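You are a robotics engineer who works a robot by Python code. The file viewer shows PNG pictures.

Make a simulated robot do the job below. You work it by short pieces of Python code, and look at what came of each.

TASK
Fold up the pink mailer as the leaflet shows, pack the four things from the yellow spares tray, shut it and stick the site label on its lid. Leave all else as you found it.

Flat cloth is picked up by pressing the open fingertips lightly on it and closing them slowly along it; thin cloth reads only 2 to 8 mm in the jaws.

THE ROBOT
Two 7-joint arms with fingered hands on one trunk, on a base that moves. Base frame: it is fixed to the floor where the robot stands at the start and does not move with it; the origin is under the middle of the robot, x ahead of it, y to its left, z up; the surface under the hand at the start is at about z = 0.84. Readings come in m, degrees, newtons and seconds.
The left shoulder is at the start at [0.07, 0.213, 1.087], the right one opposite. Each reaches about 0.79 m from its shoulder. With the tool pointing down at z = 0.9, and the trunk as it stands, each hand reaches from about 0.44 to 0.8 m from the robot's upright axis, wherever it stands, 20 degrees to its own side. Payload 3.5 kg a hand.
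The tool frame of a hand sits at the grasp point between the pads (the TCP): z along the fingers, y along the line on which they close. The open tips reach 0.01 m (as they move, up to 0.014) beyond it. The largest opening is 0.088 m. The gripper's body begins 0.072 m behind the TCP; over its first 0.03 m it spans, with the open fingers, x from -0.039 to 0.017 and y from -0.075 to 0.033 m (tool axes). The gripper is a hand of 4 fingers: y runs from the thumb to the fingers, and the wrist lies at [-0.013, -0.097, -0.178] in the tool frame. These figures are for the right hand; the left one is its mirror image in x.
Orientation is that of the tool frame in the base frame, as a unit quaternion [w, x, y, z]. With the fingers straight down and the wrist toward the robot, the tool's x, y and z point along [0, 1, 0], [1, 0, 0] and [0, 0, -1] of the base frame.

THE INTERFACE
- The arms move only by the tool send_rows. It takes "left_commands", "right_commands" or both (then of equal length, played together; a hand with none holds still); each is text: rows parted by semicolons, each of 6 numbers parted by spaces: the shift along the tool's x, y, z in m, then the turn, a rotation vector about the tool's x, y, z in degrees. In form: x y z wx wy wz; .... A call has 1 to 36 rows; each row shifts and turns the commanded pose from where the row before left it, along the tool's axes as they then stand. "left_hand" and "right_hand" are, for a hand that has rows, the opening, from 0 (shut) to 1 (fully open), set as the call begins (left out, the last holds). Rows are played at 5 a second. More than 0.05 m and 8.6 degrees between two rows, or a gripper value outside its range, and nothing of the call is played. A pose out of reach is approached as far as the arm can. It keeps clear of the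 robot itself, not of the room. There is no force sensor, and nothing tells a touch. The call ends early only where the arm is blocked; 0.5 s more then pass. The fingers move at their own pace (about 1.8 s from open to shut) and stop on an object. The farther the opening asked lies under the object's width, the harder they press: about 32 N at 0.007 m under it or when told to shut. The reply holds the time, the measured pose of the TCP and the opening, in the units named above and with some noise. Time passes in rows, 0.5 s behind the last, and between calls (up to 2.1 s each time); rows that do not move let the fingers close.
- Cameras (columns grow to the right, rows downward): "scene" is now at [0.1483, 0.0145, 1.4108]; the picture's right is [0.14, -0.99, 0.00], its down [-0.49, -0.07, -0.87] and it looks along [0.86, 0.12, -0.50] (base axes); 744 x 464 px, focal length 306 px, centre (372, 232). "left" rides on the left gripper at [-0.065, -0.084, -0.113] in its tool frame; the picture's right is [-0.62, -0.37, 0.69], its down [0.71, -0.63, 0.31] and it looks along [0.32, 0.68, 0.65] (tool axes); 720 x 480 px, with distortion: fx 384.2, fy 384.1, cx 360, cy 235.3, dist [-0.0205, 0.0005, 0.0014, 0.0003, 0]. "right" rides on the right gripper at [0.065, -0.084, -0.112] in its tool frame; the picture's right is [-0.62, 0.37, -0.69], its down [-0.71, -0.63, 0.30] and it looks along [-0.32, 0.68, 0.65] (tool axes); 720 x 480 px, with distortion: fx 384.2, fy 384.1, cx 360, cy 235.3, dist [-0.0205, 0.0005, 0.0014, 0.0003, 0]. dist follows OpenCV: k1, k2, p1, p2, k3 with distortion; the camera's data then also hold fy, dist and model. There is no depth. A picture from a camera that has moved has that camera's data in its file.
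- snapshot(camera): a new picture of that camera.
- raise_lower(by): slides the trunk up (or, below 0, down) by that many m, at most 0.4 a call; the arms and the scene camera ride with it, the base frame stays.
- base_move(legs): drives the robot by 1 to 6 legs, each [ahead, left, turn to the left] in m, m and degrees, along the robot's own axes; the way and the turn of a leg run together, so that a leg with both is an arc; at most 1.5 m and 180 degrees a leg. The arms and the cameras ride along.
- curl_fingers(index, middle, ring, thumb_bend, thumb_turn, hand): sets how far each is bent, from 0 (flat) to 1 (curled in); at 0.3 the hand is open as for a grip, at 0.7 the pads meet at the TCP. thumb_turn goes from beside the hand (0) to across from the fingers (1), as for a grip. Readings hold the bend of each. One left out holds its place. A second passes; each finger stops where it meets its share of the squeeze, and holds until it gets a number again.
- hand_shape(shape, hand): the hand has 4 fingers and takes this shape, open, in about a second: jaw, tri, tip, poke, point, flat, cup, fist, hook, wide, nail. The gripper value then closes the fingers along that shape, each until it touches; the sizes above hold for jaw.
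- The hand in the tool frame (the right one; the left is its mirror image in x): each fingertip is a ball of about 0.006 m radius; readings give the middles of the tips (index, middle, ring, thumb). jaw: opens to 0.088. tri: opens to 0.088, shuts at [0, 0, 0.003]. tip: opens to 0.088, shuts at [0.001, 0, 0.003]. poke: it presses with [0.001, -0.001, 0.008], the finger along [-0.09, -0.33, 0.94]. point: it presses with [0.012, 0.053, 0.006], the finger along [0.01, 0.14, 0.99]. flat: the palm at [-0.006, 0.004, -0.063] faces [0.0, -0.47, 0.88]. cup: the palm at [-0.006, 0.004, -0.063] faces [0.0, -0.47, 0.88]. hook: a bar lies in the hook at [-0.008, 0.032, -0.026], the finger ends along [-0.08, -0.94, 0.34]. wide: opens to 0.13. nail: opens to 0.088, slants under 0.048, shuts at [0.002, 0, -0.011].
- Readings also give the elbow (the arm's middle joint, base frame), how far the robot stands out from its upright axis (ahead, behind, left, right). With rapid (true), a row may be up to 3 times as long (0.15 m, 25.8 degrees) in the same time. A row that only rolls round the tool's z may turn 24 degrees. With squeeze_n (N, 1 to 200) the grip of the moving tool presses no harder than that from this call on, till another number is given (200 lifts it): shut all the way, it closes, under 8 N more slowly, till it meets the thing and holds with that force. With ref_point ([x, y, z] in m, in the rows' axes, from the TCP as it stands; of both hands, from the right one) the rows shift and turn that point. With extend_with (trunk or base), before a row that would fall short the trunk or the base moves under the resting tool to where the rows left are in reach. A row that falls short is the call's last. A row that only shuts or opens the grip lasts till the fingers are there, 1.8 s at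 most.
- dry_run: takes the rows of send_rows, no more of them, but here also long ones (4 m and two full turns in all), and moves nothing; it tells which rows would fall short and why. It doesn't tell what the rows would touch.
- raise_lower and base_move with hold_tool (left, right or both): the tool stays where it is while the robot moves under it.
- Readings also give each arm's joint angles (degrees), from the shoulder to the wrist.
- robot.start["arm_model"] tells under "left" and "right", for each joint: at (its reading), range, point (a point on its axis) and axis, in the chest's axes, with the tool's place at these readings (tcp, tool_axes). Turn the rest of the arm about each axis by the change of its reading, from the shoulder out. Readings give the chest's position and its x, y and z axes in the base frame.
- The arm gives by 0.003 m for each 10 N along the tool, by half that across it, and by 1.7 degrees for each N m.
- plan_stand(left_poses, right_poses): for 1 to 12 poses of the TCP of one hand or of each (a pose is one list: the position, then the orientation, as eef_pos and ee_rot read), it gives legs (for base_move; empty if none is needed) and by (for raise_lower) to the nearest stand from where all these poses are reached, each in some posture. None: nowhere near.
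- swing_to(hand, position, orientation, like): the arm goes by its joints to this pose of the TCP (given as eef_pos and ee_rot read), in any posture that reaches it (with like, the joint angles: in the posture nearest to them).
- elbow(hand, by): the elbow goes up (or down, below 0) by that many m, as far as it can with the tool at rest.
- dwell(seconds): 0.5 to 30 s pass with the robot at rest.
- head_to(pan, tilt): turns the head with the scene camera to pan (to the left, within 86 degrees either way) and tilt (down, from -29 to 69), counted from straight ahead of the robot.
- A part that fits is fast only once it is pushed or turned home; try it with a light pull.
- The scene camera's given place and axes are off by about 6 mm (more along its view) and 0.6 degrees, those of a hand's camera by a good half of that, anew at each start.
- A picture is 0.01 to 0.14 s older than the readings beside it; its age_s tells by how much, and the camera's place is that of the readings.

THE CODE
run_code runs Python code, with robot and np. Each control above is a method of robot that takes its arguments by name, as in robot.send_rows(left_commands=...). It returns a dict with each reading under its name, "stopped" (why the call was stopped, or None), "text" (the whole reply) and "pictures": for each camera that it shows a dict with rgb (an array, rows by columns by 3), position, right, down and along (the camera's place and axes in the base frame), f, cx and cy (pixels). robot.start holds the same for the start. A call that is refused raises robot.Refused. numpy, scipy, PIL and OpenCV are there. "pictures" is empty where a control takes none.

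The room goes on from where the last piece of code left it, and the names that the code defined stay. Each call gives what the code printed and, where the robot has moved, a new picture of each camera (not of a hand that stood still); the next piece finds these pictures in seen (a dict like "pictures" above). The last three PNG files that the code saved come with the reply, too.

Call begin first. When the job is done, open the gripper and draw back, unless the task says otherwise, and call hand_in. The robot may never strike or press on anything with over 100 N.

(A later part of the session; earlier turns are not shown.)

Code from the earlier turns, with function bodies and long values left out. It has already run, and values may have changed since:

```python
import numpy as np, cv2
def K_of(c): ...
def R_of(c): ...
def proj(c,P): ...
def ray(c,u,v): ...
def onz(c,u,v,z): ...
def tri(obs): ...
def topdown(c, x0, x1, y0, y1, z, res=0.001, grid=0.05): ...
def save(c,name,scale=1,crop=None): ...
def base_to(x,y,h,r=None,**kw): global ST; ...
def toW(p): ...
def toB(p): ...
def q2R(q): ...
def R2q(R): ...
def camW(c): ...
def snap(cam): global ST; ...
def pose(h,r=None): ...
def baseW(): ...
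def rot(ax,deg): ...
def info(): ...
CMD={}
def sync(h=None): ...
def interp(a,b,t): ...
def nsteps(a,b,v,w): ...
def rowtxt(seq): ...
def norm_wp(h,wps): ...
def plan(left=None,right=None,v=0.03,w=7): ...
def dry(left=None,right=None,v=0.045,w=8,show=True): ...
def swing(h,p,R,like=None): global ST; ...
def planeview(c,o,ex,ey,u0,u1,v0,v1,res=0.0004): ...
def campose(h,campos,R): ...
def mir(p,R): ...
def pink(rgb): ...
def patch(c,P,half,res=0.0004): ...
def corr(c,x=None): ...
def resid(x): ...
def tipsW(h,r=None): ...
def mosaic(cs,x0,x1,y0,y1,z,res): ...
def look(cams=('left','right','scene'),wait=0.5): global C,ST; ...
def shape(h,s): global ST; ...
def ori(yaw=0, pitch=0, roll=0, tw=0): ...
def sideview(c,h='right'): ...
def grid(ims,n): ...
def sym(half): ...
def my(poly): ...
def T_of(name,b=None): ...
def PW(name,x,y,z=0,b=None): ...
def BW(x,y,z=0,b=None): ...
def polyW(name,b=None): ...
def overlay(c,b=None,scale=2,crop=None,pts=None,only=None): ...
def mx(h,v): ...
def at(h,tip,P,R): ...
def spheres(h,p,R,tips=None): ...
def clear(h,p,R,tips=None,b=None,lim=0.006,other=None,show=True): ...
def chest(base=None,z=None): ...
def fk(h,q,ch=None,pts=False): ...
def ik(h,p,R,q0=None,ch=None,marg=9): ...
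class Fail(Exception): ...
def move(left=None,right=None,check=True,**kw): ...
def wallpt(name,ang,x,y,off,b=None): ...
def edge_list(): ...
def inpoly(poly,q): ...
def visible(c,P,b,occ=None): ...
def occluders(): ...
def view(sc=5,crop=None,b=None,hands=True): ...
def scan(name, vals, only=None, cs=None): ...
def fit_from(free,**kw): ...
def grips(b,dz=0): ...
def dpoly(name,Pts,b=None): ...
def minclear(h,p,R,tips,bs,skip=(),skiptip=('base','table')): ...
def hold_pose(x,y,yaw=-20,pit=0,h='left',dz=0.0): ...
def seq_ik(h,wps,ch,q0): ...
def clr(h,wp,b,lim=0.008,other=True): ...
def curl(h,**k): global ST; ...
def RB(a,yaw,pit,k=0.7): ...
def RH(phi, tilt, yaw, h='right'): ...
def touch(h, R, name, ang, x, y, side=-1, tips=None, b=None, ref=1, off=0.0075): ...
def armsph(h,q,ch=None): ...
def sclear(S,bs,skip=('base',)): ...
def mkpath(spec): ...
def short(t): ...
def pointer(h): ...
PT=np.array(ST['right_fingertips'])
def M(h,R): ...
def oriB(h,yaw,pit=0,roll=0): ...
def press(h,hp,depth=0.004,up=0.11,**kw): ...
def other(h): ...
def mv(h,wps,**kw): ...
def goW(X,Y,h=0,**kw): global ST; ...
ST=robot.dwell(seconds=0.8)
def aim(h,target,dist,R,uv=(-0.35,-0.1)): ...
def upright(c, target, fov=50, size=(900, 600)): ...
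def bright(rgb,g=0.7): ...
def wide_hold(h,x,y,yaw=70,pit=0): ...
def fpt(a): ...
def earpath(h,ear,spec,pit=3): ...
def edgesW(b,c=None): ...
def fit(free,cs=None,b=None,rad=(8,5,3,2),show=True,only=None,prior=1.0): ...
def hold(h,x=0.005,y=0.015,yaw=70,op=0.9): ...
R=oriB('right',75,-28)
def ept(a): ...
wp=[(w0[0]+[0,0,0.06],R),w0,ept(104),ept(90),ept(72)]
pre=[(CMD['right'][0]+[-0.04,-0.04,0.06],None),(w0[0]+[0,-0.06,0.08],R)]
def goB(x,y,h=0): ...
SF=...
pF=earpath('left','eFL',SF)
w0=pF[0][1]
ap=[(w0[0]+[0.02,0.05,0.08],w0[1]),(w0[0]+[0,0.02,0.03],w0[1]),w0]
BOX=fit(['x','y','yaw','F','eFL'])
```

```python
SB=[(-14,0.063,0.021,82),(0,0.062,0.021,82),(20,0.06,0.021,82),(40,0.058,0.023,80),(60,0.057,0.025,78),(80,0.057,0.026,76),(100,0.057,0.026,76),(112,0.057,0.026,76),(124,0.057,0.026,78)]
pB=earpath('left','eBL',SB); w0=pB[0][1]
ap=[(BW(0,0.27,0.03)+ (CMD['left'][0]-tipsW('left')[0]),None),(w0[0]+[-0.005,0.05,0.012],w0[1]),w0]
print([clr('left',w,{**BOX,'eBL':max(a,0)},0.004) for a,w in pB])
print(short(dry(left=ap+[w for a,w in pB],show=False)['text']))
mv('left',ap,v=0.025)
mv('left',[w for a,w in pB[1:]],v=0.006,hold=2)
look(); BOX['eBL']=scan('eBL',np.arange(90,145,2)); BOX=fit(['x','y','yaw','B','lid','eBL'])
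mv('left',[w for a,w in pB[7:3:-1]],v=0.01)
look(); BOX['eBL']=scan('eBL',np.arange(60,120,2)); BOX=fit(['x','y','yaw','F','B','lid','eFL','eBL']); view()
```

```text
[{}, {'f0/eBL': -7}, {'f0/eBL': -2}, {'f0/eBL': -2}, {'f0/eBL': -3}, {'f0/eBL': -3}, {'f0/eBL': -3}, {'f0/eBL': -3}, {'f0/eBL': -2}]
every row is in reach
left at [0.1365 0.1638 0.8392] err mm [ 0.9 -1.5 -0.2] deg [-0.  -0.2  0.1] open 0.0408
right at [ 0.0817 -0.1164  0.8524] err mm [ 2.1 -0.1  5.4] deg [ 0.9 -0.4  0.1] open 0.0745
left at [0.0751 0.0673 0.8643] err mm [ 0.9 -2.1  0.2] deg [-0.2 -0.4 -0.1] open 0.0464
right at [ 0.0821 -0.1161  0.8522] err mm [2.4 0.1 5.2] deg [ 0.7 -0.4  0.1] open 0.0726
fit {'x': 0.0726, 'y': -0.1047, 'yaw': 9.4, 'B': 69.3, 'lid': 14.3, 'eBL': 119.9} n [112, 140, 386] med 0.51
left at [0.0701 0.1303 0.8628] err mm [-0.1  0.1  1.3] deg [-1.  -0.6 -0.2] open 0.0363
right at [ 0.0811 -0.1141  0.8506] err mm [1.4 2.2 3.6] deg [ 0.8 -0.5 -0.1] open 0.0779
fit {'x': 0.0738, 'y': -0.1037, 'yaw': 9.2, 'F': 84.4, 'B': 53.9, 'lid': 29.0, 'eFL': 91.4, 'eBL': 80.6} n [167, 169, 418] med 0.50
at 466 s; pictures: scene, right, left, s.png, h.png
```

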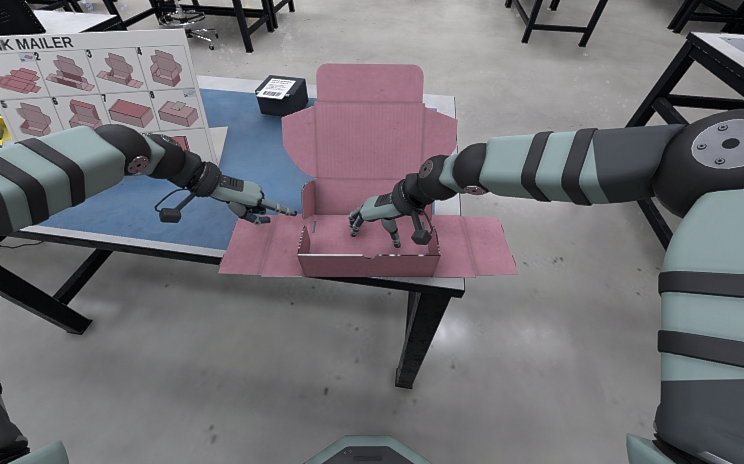

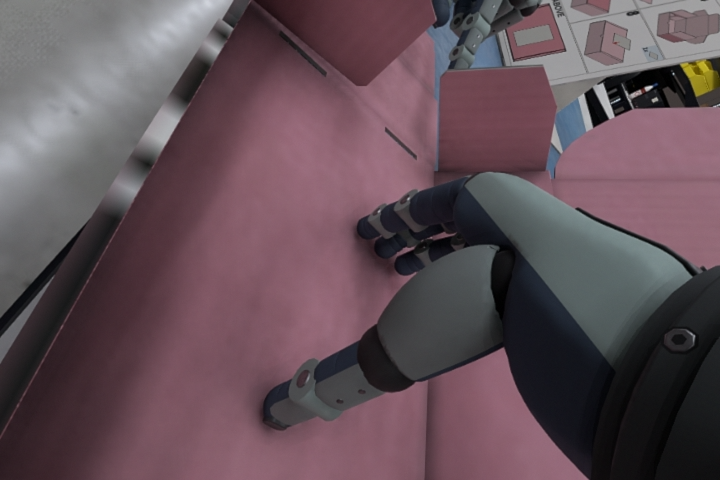

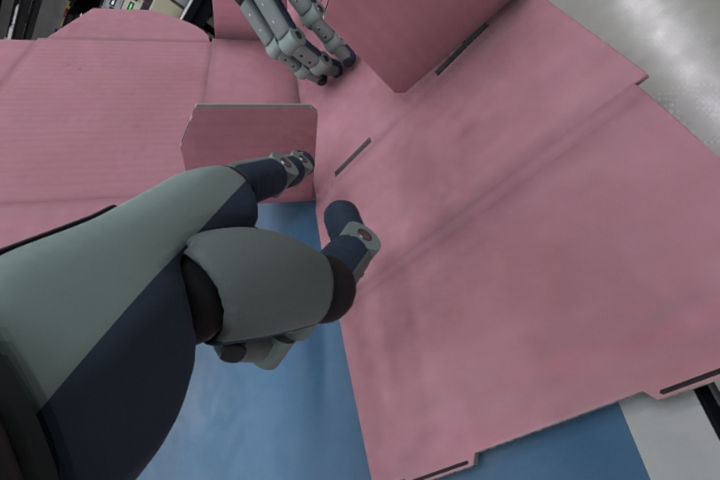

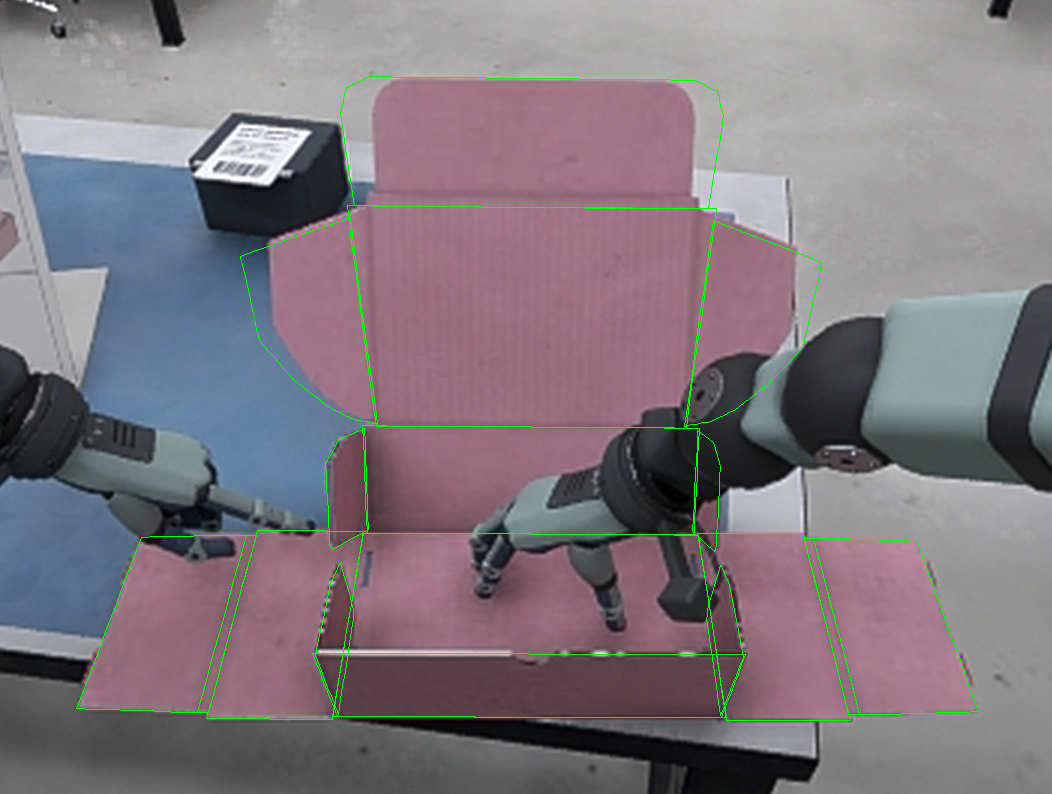

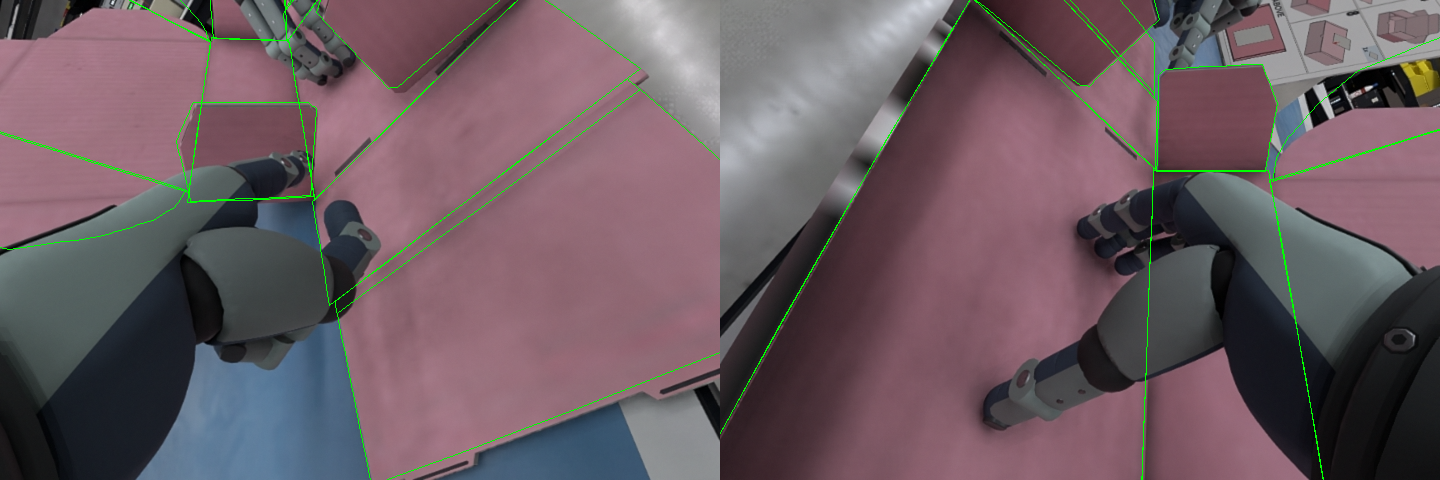

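```python
BOX=fit_from(['x','y','yaw','F','B','lid','eFL','eBL','eBR','eFR','tuck'],B=53,lid=0); view(); info()
```

```text
fit {'x': 0.0738, 'y': -0.1037, 'yaw': 9.2, 'F': 84.4, 'B': 53.2, 'lid': 0.1, 'eFL': 91.2, 'eBL': 80.4, 'eBR': 77.3, 'eFR': 94.5, 'tuck': -5.2} n [189, 187, 466] med 0.50
t 466.3 base [-0.4385 -0.1853  9.1   ] chest z 1.0478 stopped None
left [0.0705 0.1298 0.8616] x [0.93 0.36 0.  ] y [ 0.36 -0.93  0.05] z [ 0.02 -0.05 -1.  ] open 0.0383 fingers J [118.9, 43.6, 45.4, 79.0, 28.9, -47.6, -110.7] elb [-0.23  0.26  1.14]
right [ 0.0811 -0.1146  0.8506] x [-0.98  0.19 -0.01] y [0.19 0.98 0.02] z [ 0.01  0.01 -1.  ] open 0.0788 jaw J [123.2, 18.1, 41.3, 94.6, 9.8, -20.3, -70.0] elb [-0.08 -0.42  1.19]
at 466 s; pictures: s.png, h.png
```

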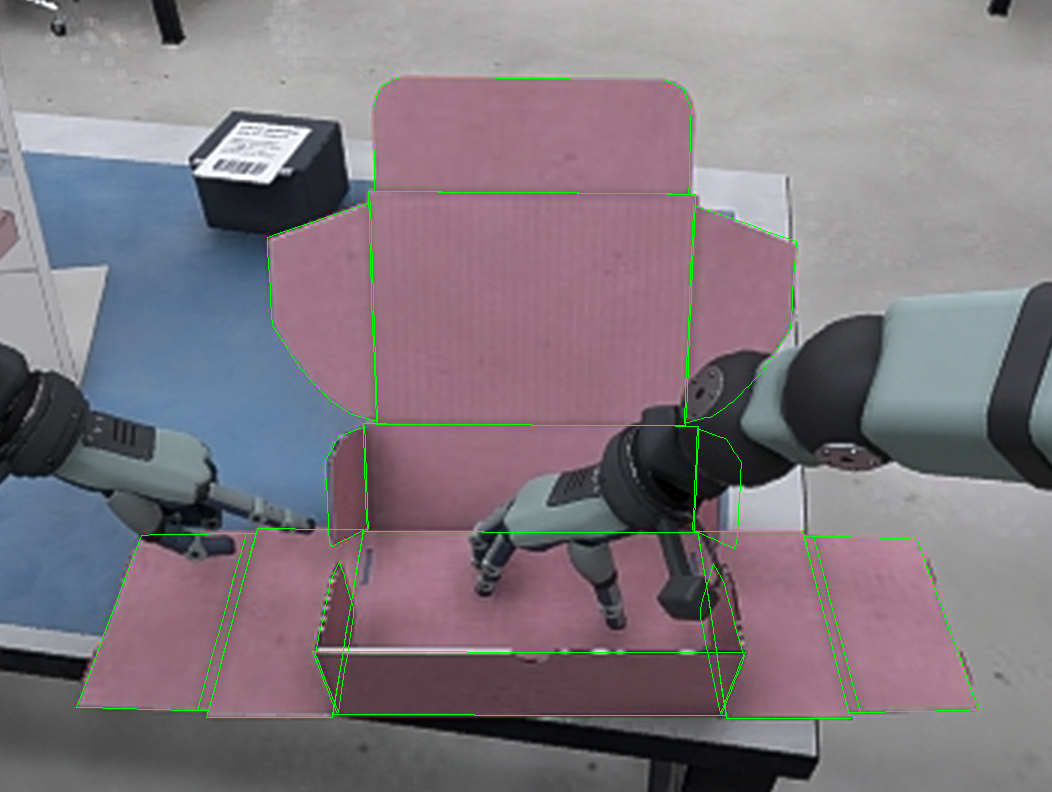

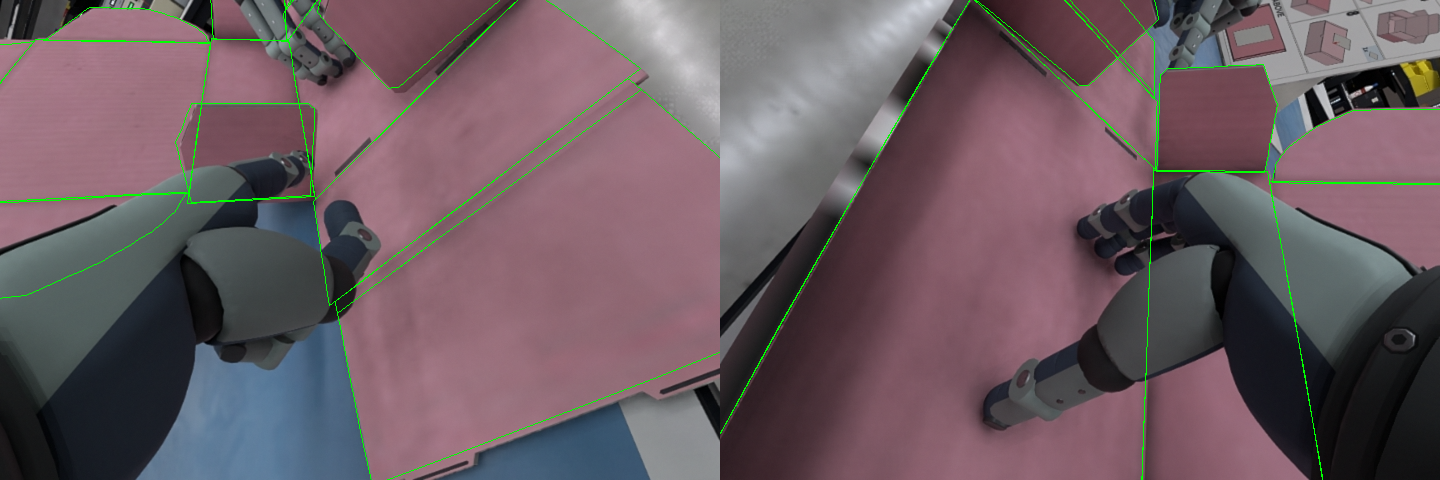

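```python
BOX.update(eBR=88,eFR=91,tuck=4)
def bpath(h,angs,r=0.052,y=0.102,yaw=88,pit=20,roll=0):
    sg=1 if h=='left' else -1
    return [(a,at(h,PT[0],wallpt('B',a,0.0785+r,sg*y,-0.008),oriB(h,yaw,pit,roll))) for a in angs]
for pit,roll in[(20,0),(25,0),(15,0),(20,-20),(20,20)]:
    pb=bpath('left',[44,53,65,80,93],pit=pit,roll=roll)
    print(pit,roll,[clr('left',w,{**BOX,'B':max(a,53)},0.004) for a,w in pb])
pb=bpath('left',[44,53,65,80,93]); w0=pb[0][1]
ap=[(CMD['left'][0]+BW(0,0.05,0.01)-BW(0,0,0),None),(w0[0]+BW(0,0.09,0.005)-BW(0,0,0),w0[1])]
print(short(dry(left=ap+[w for a,w in pb],show=False)['text']))
```

```text
20 0 [{'f0/B': -2, 'f0/eBL': -1}, {'f0/B': -7, 'f0/eBL': -5}, {'f0/B': -5, 'f0/eBL': -4, 'f0/lL': 1}, {'f0/B': -1, 'f0/eBL': -1, 'f0/lL': 2}, {'f0/B': 3, 'f0/eBL': 3}]
25 0 [{'f0/B': 0, 'f0/eBL': 1}, {'f0/B': -6, 'f0/eBL': -5}, {'f0/B': -4, 'f0/eBL': -3, 'f0/lL': 4}, {'f0/B': 0, 'f0/eBL': 0}, {'f0/B': 2, 'f0/eBL': 3}]
15 0 [{'f0/B': -3, 'f0/eBL': -3, 'f0/lL': 3}, {'f0/B': -8, 'f0/eBL': -7, 'f0/lL': 3}, {'f0/B': -7, 'f0/eBL': -6, 'f0/lL': -2}, {'f0/B': -2, 'f0/eBL': -2, 'f0/lL': -1}, {'f0/B': 3, 'f0/eBL': 3}]
20 -20 [{'f0/B': -5, 'f0/eBL': -4}, {'f0/B': -6, 'f0/eBL': -6}, {'f0/B': -7, 'f0/eBL': -5}, {'f0/B': -6, 'f0/eBL': -5, 'f0/lL': 2}, {'f0/B': -3, 'f0/eBL': -3, 'f0/lL': 0}]
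20 20 [{}, {'f0/B': -3, 'f0/eBL': -2, 'f0/lL': 1}, {'f0/B': 1, 'f0/eBL': 1, 'f0/lL': 3}, {'f0/B': 3}, {'f0/B': 4}]
left hand would fall short: row 5 (row 5: the arm is stretched; short by 0.023 m and 4.0 degrees; another posture of the arm reaches the last pose; with extend_with the r
at 466 s; pictures: scene
```

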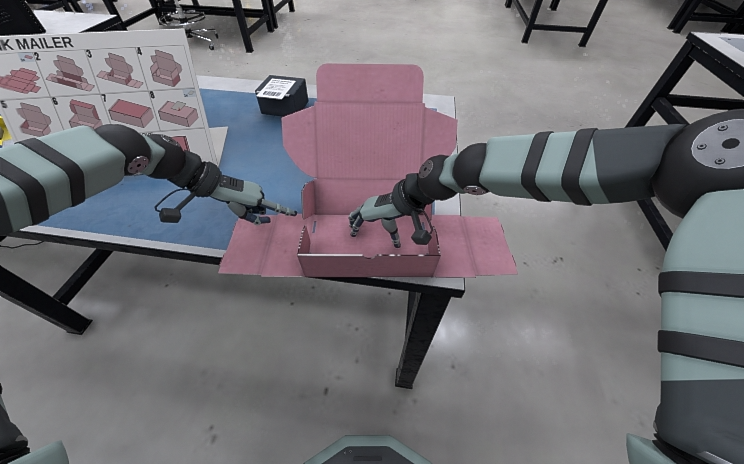

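```python
mv('left',(CMD['left'][0]+BW(-0.02,0.08,0.03)-BW(0,0,0),None))
move(right=(CMD['right'][0]+[0,0,0.012],None),v=0.01)
p=BW(-0.455,0.0); goW(p[0],p[1],BOX['yaw'],hold_tool='both'); sync(); info()
hp=wide_hold('right',0.01,-0.015,70); move(right=(hp[0]+[0,0,0.008],hp[1]),v=0.01); move(right=(hp[0]+[0,0,-0.006],hp[1]),v=0.005)
pb=bpath('left',[42,53,65,80,88,96],pit=22,roll=15,r=0.05,y=0.104); w0=pb[0][1]
print([clr('left',w,{**BOX,'B':max(a,53)},0.004) for a,w in pb])
ap=[(w0[0]+BW(0,0.07,0.005)-BW(0,0,0),w0[1])]
print([clr('left',interp(CMD['left'],ap[0],t),BOX,0.006) for t in(0.25,0.5,0.75,1)])
print(short(dry(left=ap+[w for a,w in pb],show=False)['text']))
```

```text
left at [0.038  0.2062 0.8901] err mm [ 0.4  0.2 -1.4] deg [-0.  -0.3  0. ] open 0.0396
right at [ 0.0815 -0.1141  0.852 ] err mm [1.9 2.2 5. ] deg [ 0.8 -0.5  0.1] open 0.0763
right at [ 0.0803 -0.1166  0.8597] err mm [ 0.7 -0.3  0.7] deg [ 0.2 -0.2  0. ] open 0.0802
base None [0.5985, 0.9469, -88.6]
baseW [-0.3772 -0.1736  9.1   ]
t 471.0 base [-0.3772 -0.1736  9.1   ] chest z 1.0464 stopped None
left [0.039  0.2065 0.8909] x [0.93 0.36 0.  ] y [ 0.36 -0.93  0.05] z [ 0.02 -0.05 -1.  ] open 0.0396 fingers J [140.0, 60.1, 32.5, 93.6, 40.7, -49.7, -121.5] elb [-0.26  0.31  1.15]
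right [ 0.0811 -0.1156  0.8584] x [-0.98  0.19 -0.  ] y [0.19 0.98 0.  ] z [ 0.  0. -1.] open 0.0795 jaw J [130.0, 21.6, 41.5, 111.1, 11.5, -12.0, -66.0] elb [-0.03 -0.43  1.21]
right at [ 0.0814 -0.1162  0.8604] err mm [ 0.3 -0.3 -0.6] deg [ 0.1 -0.1  0.2] open 0.0795
right at [ 0.0808 -0.1152  0.8526] err mm [-0.4  0.8  5.6] deg [ 0.5 -0.3  0.3] open 0.0788
[{}, {'f0/B': -5, 'f0/eBL': -4}, {'f0/B': -2, 'f0/eBL': -2}, {'f0/B': 1, 'f0/eBL': 2}, {'f0/B': 2, 'f0/eBL': 4}, {'f0/B': 2}]
[{}, {}, {}, {}]
every row is in reach
at 473 s; pictures: scene, left
```

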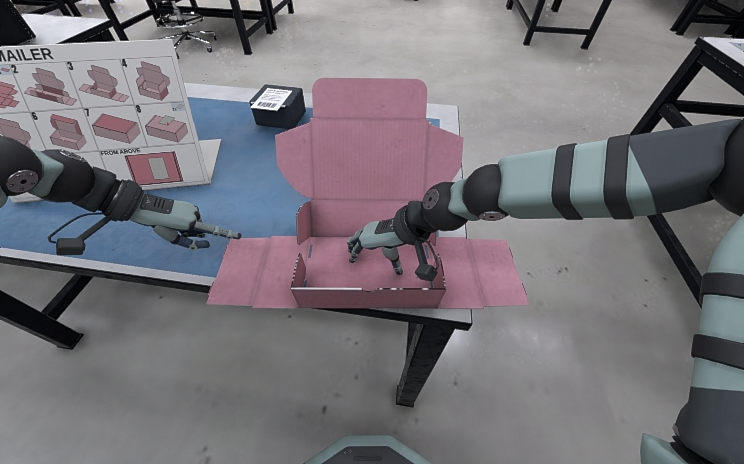

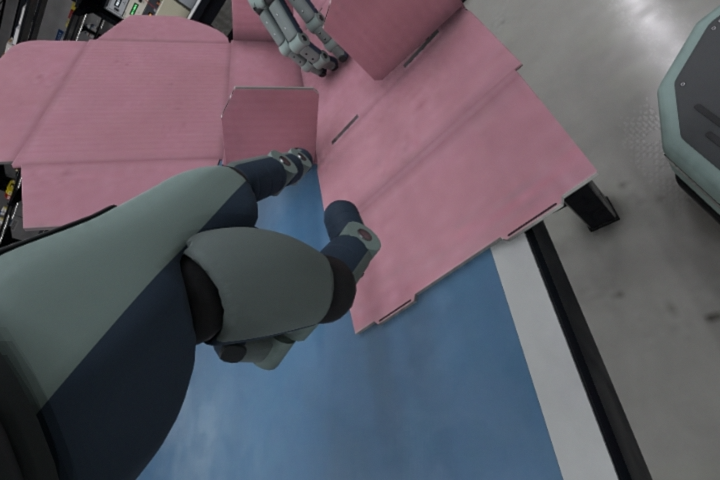

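```python
mv('left',ap); mv('left',w0,v=0.015); mv('left',[w for a,w in pb[1:]],v=0.005,hold=2)
LID=['B','lid','lL','lR','tuck']
look(); BOX['B']=scan('B',np.arange(75,100,1),LID); BOX=fit(['x','y','yaw','B','lid','eBL'])
mv('left',[w for a,w in pb[4:0:-1]],v=0.006)
look(); BOX['B']=scan('B',np.arange(55,100,1),LID); BOX=fit(['x','y','yaw','F','B','lid','eBL','eFL']); view()
```

```text
left at [0.1516 0.1514 0.8316] err mm [ 0.1 -0.8 -1.1] deg [-0.   0.2 -0.1] open 0.0396
right at [ 0.081  -0.1155  0.853 ] err mm [-0.1  0.5  6. ] deg [ 0.8 -0.5  0.3] open 0.0797
left at [0.1635 0.0832 0.8281] err mm [0.9 0.1 0.4] deg [0.1 0.2 0.1] open 0.0396
right at [ 0.0809 -0.1156  0.8528] err mm [-0.2  0.4  5.8] deg [ 0.8 -0.3  0.3] open 0.0785
left at [0.1229 0.0761 0.8526] err mm [-0.4 -0.7  1.9] deg [-0.1  0.3  0.2] open 0.0349
right at [ 0.081  -0.1157  0.8529] err mm [-0.1  0.3  5.9] deg [ 0.8 -0.3  0.4] open 0.0797
fit {'x': 0.0741, 'y': -0.1039, 'yaw': 9.2, 'B': 90.7, 'lid': 0.7, 'eBL': 78.8} n [158, 176, 451] med 0.49
left at [0.1558 0.0797 0.8346] err mm [-0.9 -2.4 -0.7] deg [ 0.   0.2 -0.1] open 0.0401
right at [ 0.0811 -0.1157  0.8529] err mm [-0.   0.3  5.9] deg [ 0.8 -0.5  0.4] open 0.0769
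fit {'x': 0.0742, 'y': -0.1035, 'yaw': 9.2, 'F': 84.7, 'B': 56.4, 'lid': 3.6, 'eBL': 80.8, 'eFL': 87.6} n [141, 173, 478] med 0.61
at 483 s; pictures: scene, left, s.png, h.png
```

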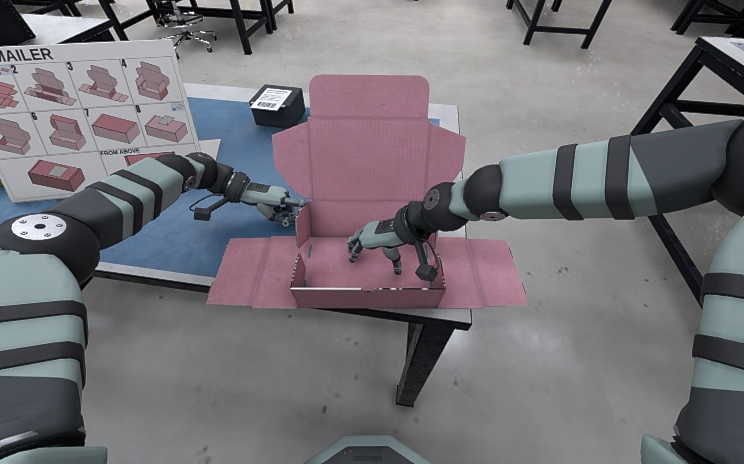

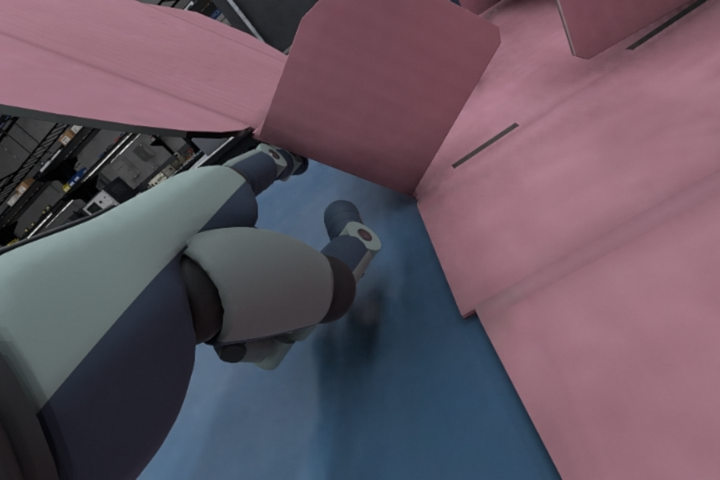

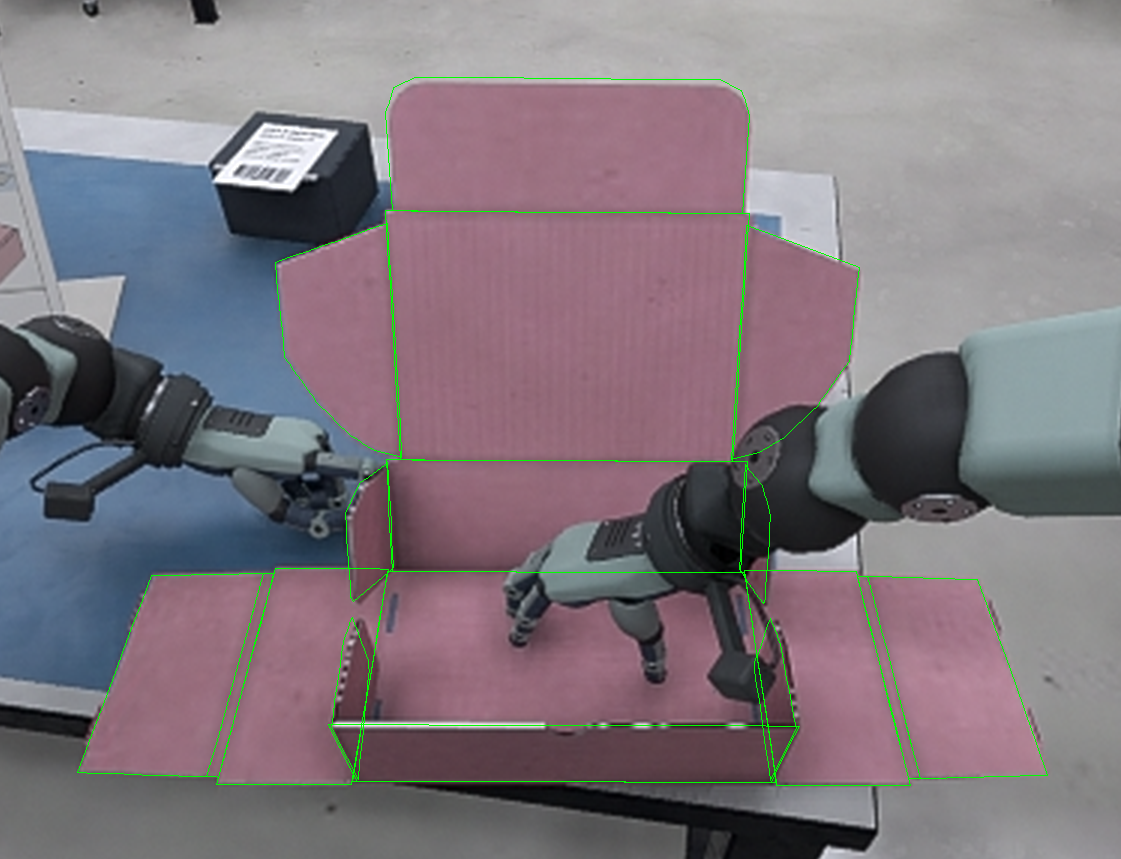

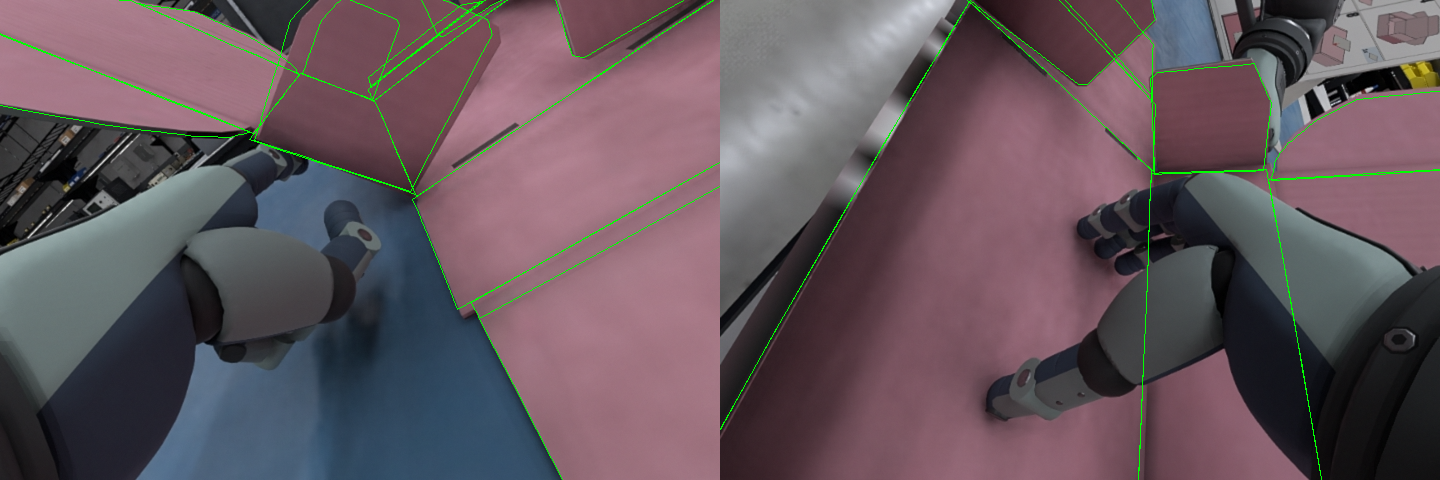

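```python
mv('left',[w for a,w in pb[2:]],v=0.008); ST=robot.dwell(seconds=20)
mv('left',[w for a,w in pb[4::-1]],v=0.006)
look(); BOX['B']=scan('B',np.arange(50,100,1),LID); BOX=fit(['x','y','yaw','F','B','lid','eBL','eFL']); view(hands=False)
```

```text
left at [0.1225 0.0755 0.8523] err mm [-0.9 -1.2  1.6] deg [0.1 0.4 0.6] open 0.0409
right at [ 0.081  -0.1159  0.8527] err mm [-0.2  0.1  5.7] deg [ 0.8 -0.3  0.4] open 0.0756
left at [0.1622 0.0817 0.8286] err mm [-0.4 -1.4  0.9] deg [-0.   0.2  0. ] open 0.0402
right at [ 0.0825 -0.1149  0.8531] err mm [1.4 1.1 6.1] deg [ 0.5 -0.3 -0.1] open 0.0798
fit {'x': 0.07, 'y': -0.1042, 'yaw': 10.4, 'F': 85.5, 'B': 55.0, 'lid': 2.9, 'eBL': 80.8, 'eFL': 90.5} n [119, 177, 473] med 0.50
at 508 s; pictures: scene, left, s.png
```

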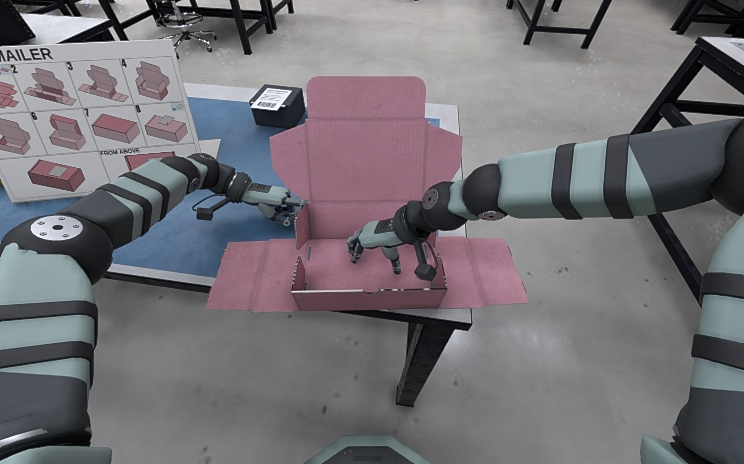

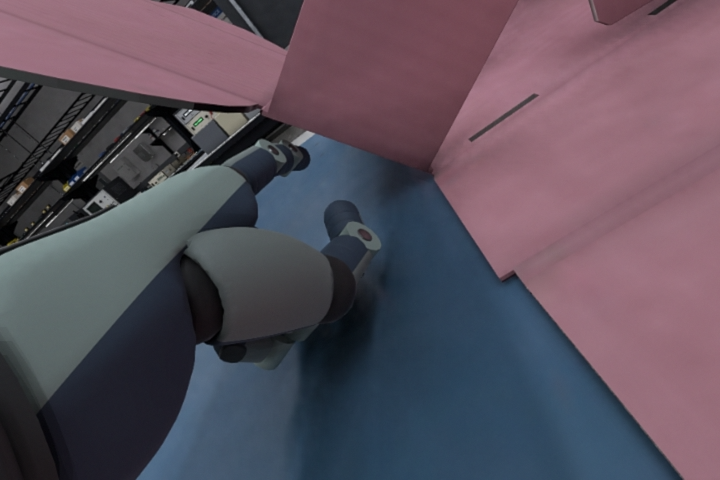

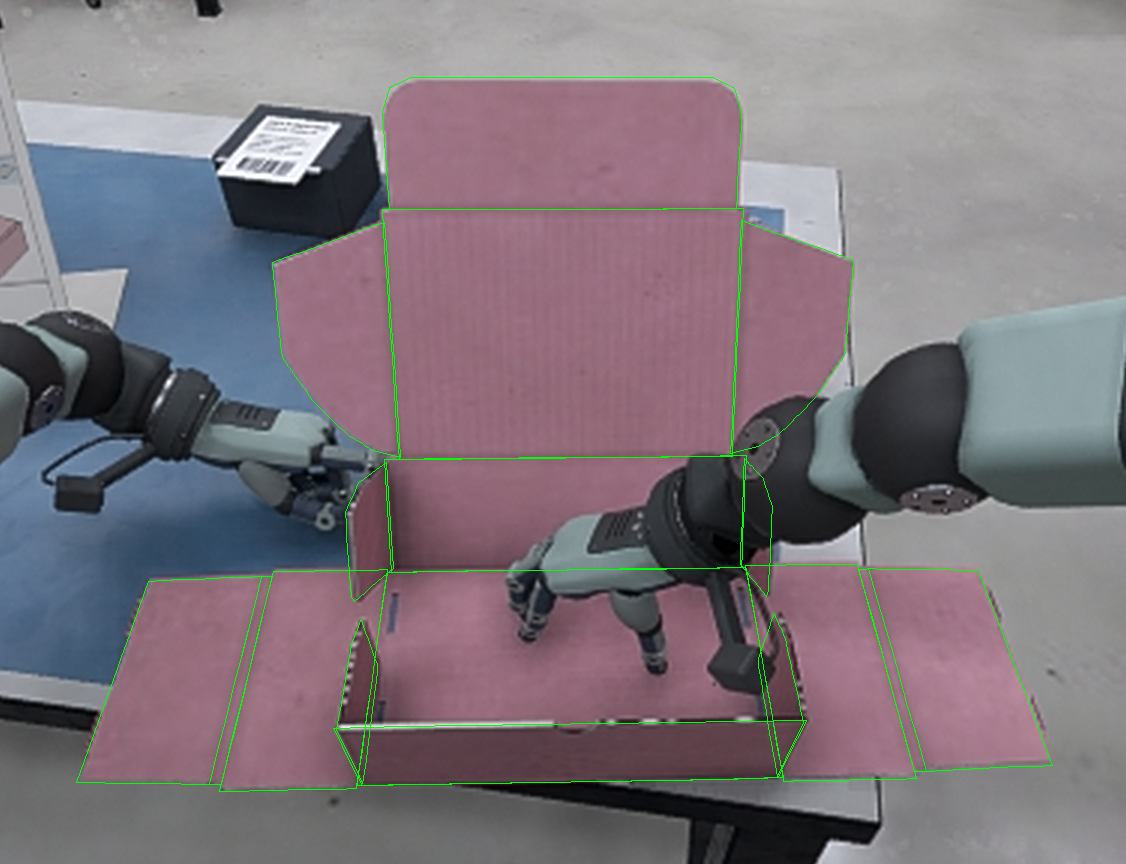

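```python
def openpath(h,ear,angs,r=0.058,z=0.04,yaw=60,pit=-32):
    sg=1 if h=='left' else -1
    return [(a,at(h,PT[0],wallpt(ear,a,0.0785+z,sg*(0.1195+r),0.008),oriB(h,yaw,pit))) for a in angs]
po=openpath('left','eBL',[100,82,60,40,20,0,-14])
print([clr('left',w,{**BOX,'eBL':min(a,81)},0.005) for a,w in po]); w0=po[0][1]
ap=[(CMD['left'][0]+BW(0,0.09,0.0)-BW(0,0,0),None),(CMD['left'][0]+BW(-0.08,0.10,0.06)-BW(0,0,0),None),(w0[0]+BW(-0.015,0.05,0.08)-BW(0,0,0),w0[1]),(w0[0]+[0,0,0.06],w0[1])]
print([clr('left',w,BOX,0.008) for w in norm_wp('left',ap)])
print(short(dry(left=ap+[w for a,w in po],show=False)['text']))
```

```text
[{}, {}, {}, {'f0/eBL': 4}, {'f0/eBL': 2}, {'f0/eBL': 0}, {'f0/eBL': -1}]
[{}, {}, {}, {}]
every row is in reach
at 508 s; pictures: scene
```

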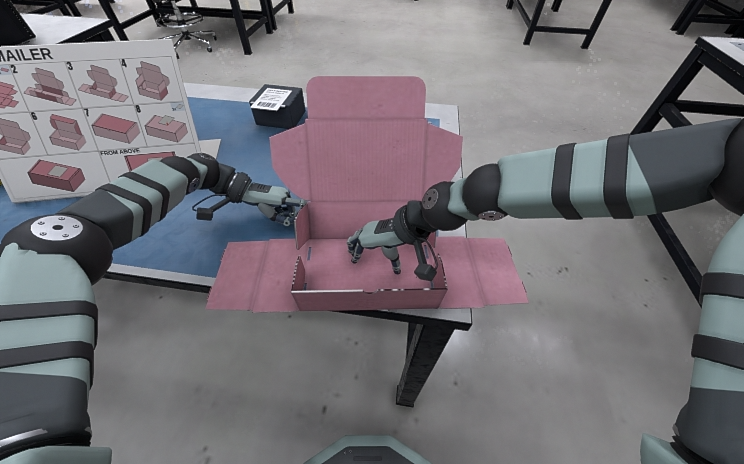

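```python
mv('left',ap); mv('left',w0,v=0.015); mv('left',[w for a,w in po[1:]],v=0.007,hold=1)
mv('left',[po[4][1],(po[4][1][0]+BW(-0.04,0.02,0.07)-BW(0,0,0),None)],v=0.015)
look(); BOX['B']=scan('B',np.arange(35,70,1),LID); BOX['eBL']=scan('eBL',np.arange(-20,50,2)); BOX=fit(['x','y','yaw','F','B','lid','eBL']); view()
```

```text
left at [0.0649 0.0681 0.9978] err mm [-1.7 -0.6  0.3] deg [-0.   0.2  0.1] open 0.0398
right at [ 0.0819 -0.1163  0.8516] err mm [ 0.8 -0.3  4.6] deg [ 0.4 -0.3  0.1] open 0.0796
left at [0.0655 0.0676 0.9375] err mm [-1.  -1.2  0. ] deg [-0.1  0.3  0.3] open 0.0398
right at [ 0.0819 -0.1162  0.852 ] err mm [ 0.8 -0.2  5. ] deg [ 0.3 -0.2  0.1] open 0.0804
left at [0.1026 0.153  0.9025] err mm [-0.1  0.2  0.6] deg [-0.2  0.1  0. ] open 0.038
right at [ 0.0818 -0.1162  0.8521] err mm [ 0.7 -0.2  5.1] deg [ 0.3 -0.2  0.1] open 0.0804
left at [0.0308 0.1521 0.9911] err mm [-3.  -1.9 -0.1] deg [-0.2  0.1  0. ] open 0.04
right at [ 0.082  -0.1164  0.8519] err mm [ 0.9 -0.4  4.9] deg [ 0.2 -0.1 -0.1] open 0.0798
fit {'x': 0.0712, 'y': -0.1043, 'yaw': 10.4, 'F': 85.7, 'B': 45.3, 'lid': -6.7, 'eBL': 11.6} n [147, 179, 459] med 0.44
at 522 s; pictures: scene, left, s.png, h.png
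```

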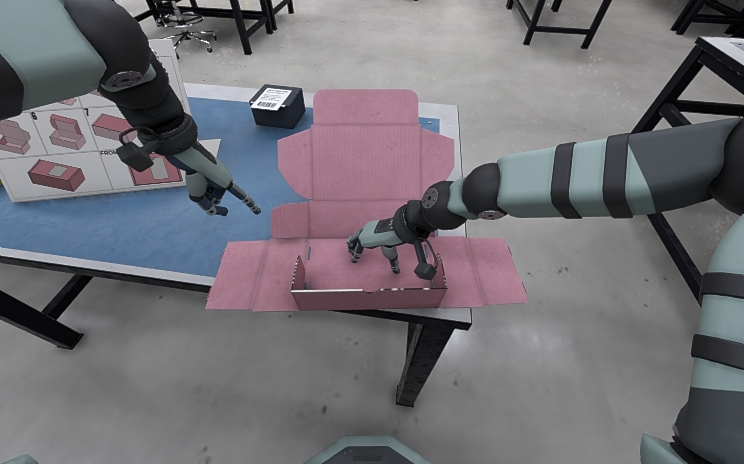

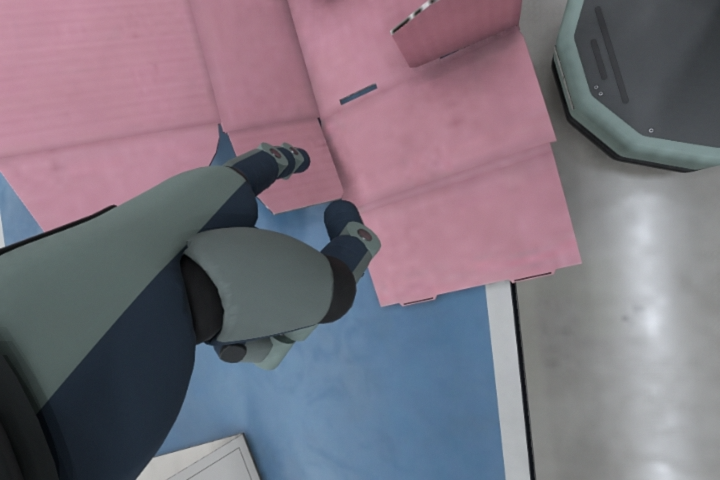

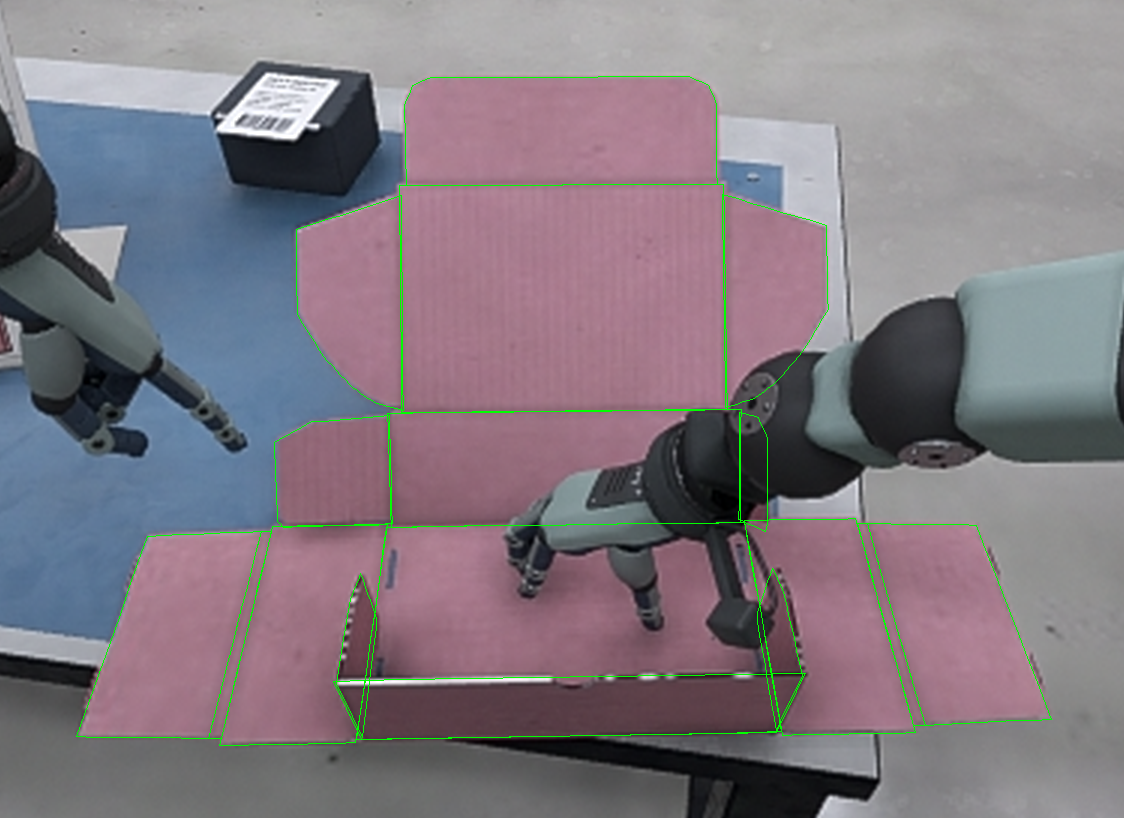

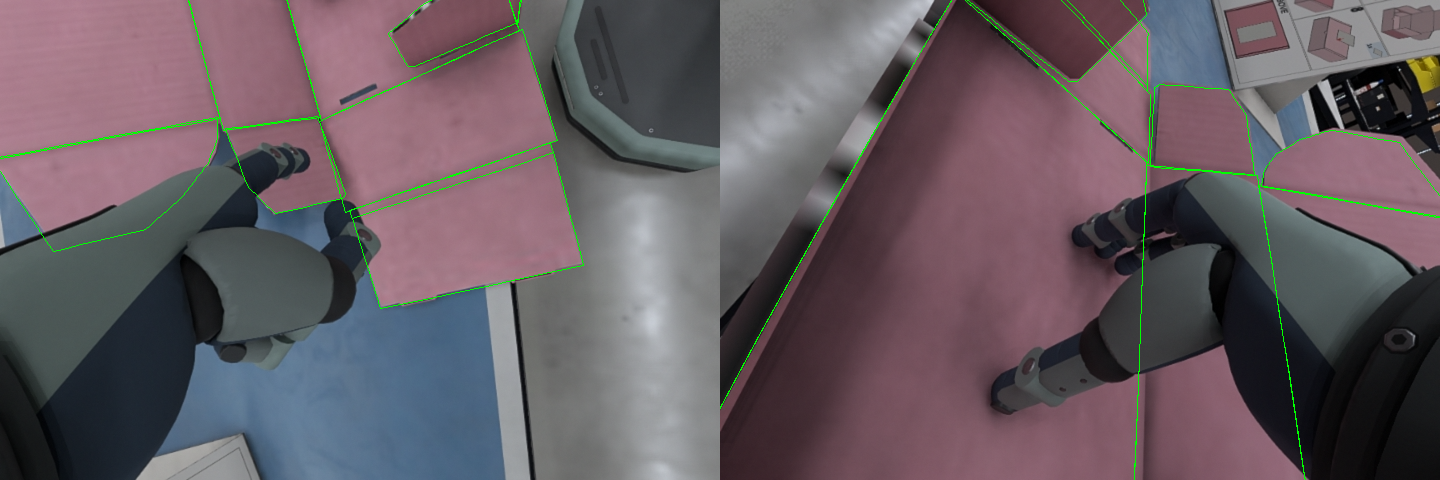

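```python
move(right=[(CMD['right'][0]+[0,0,0.11],None),(BW(-0.03,-0.2,0.17),oriB('right',60,-20))],left=[(None,None),(BW(-0.04,0.17,0.15),oriB('left',60,0))])
shape('left','jaw'); pointer('right')
hold('left',0.005,0.015)
look(); BOX['B']=scan('B',np.arange(30,60,1),LID); BOX=fit(['x','y','yaw','F','B','lid','eBL','eBR'])
po=openpath('right','eBR',[106,88,60,40,20,0,-20]); w0=po[0][1]
print([clr('right',w,{**BOX,'eBR':min(a,88)},0.005) for a,w in po])
ap=[(w0[0]+[0,0,0.06],w0[1])]
print(short(dry(right=ap+[w for a,w in po],show=False)['text'])); view(hands=False)
```

```text
left at [0.0003 0.0547 0.9961] err mm [-0.8 -0.9  1.6] deg [-0.  -0.1  0.1] open 0.04
right at [ 0.0775 -0.3071  1.0157] err mm [-0.4 -0.6  1.2] deg [-0.1  0.  -0.1] open 0.0791
[[0.0093, 0.0799, -0.0188], [-0.008, -0.0059, -0.0482], [-0.0211, -0.0071, -0.0529], [0.0151, 0.0257, -0.0234]] [0.0, 1.0, 1.0, 0.98, 0.87]
left at [ 0.068  -0.0925  0.8514] err mm [-1.1 -1.3  4.4] deg [-0.4 -0.2  0.1] open 0.0777
fit {'x': 0.0714, 'y': -0.1035, 'yaw': 10.4, 'F': 85.7, 'B': 45.4, 'lid': -6.3, 'eBL': 11.3, 'eBR': 87.5} n [132, 206, 461] med 0.51
[{}, {'f0/eBR': 2}, {'f0/eBR': 3}, {'f0/eBR': 2}, {'f0/eBR': 1}, {'f0/eBR': 0}, {'f0/eBR': -1}]
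every row is in reach
at 537 s; pictures: scene, right, left, s.png
```

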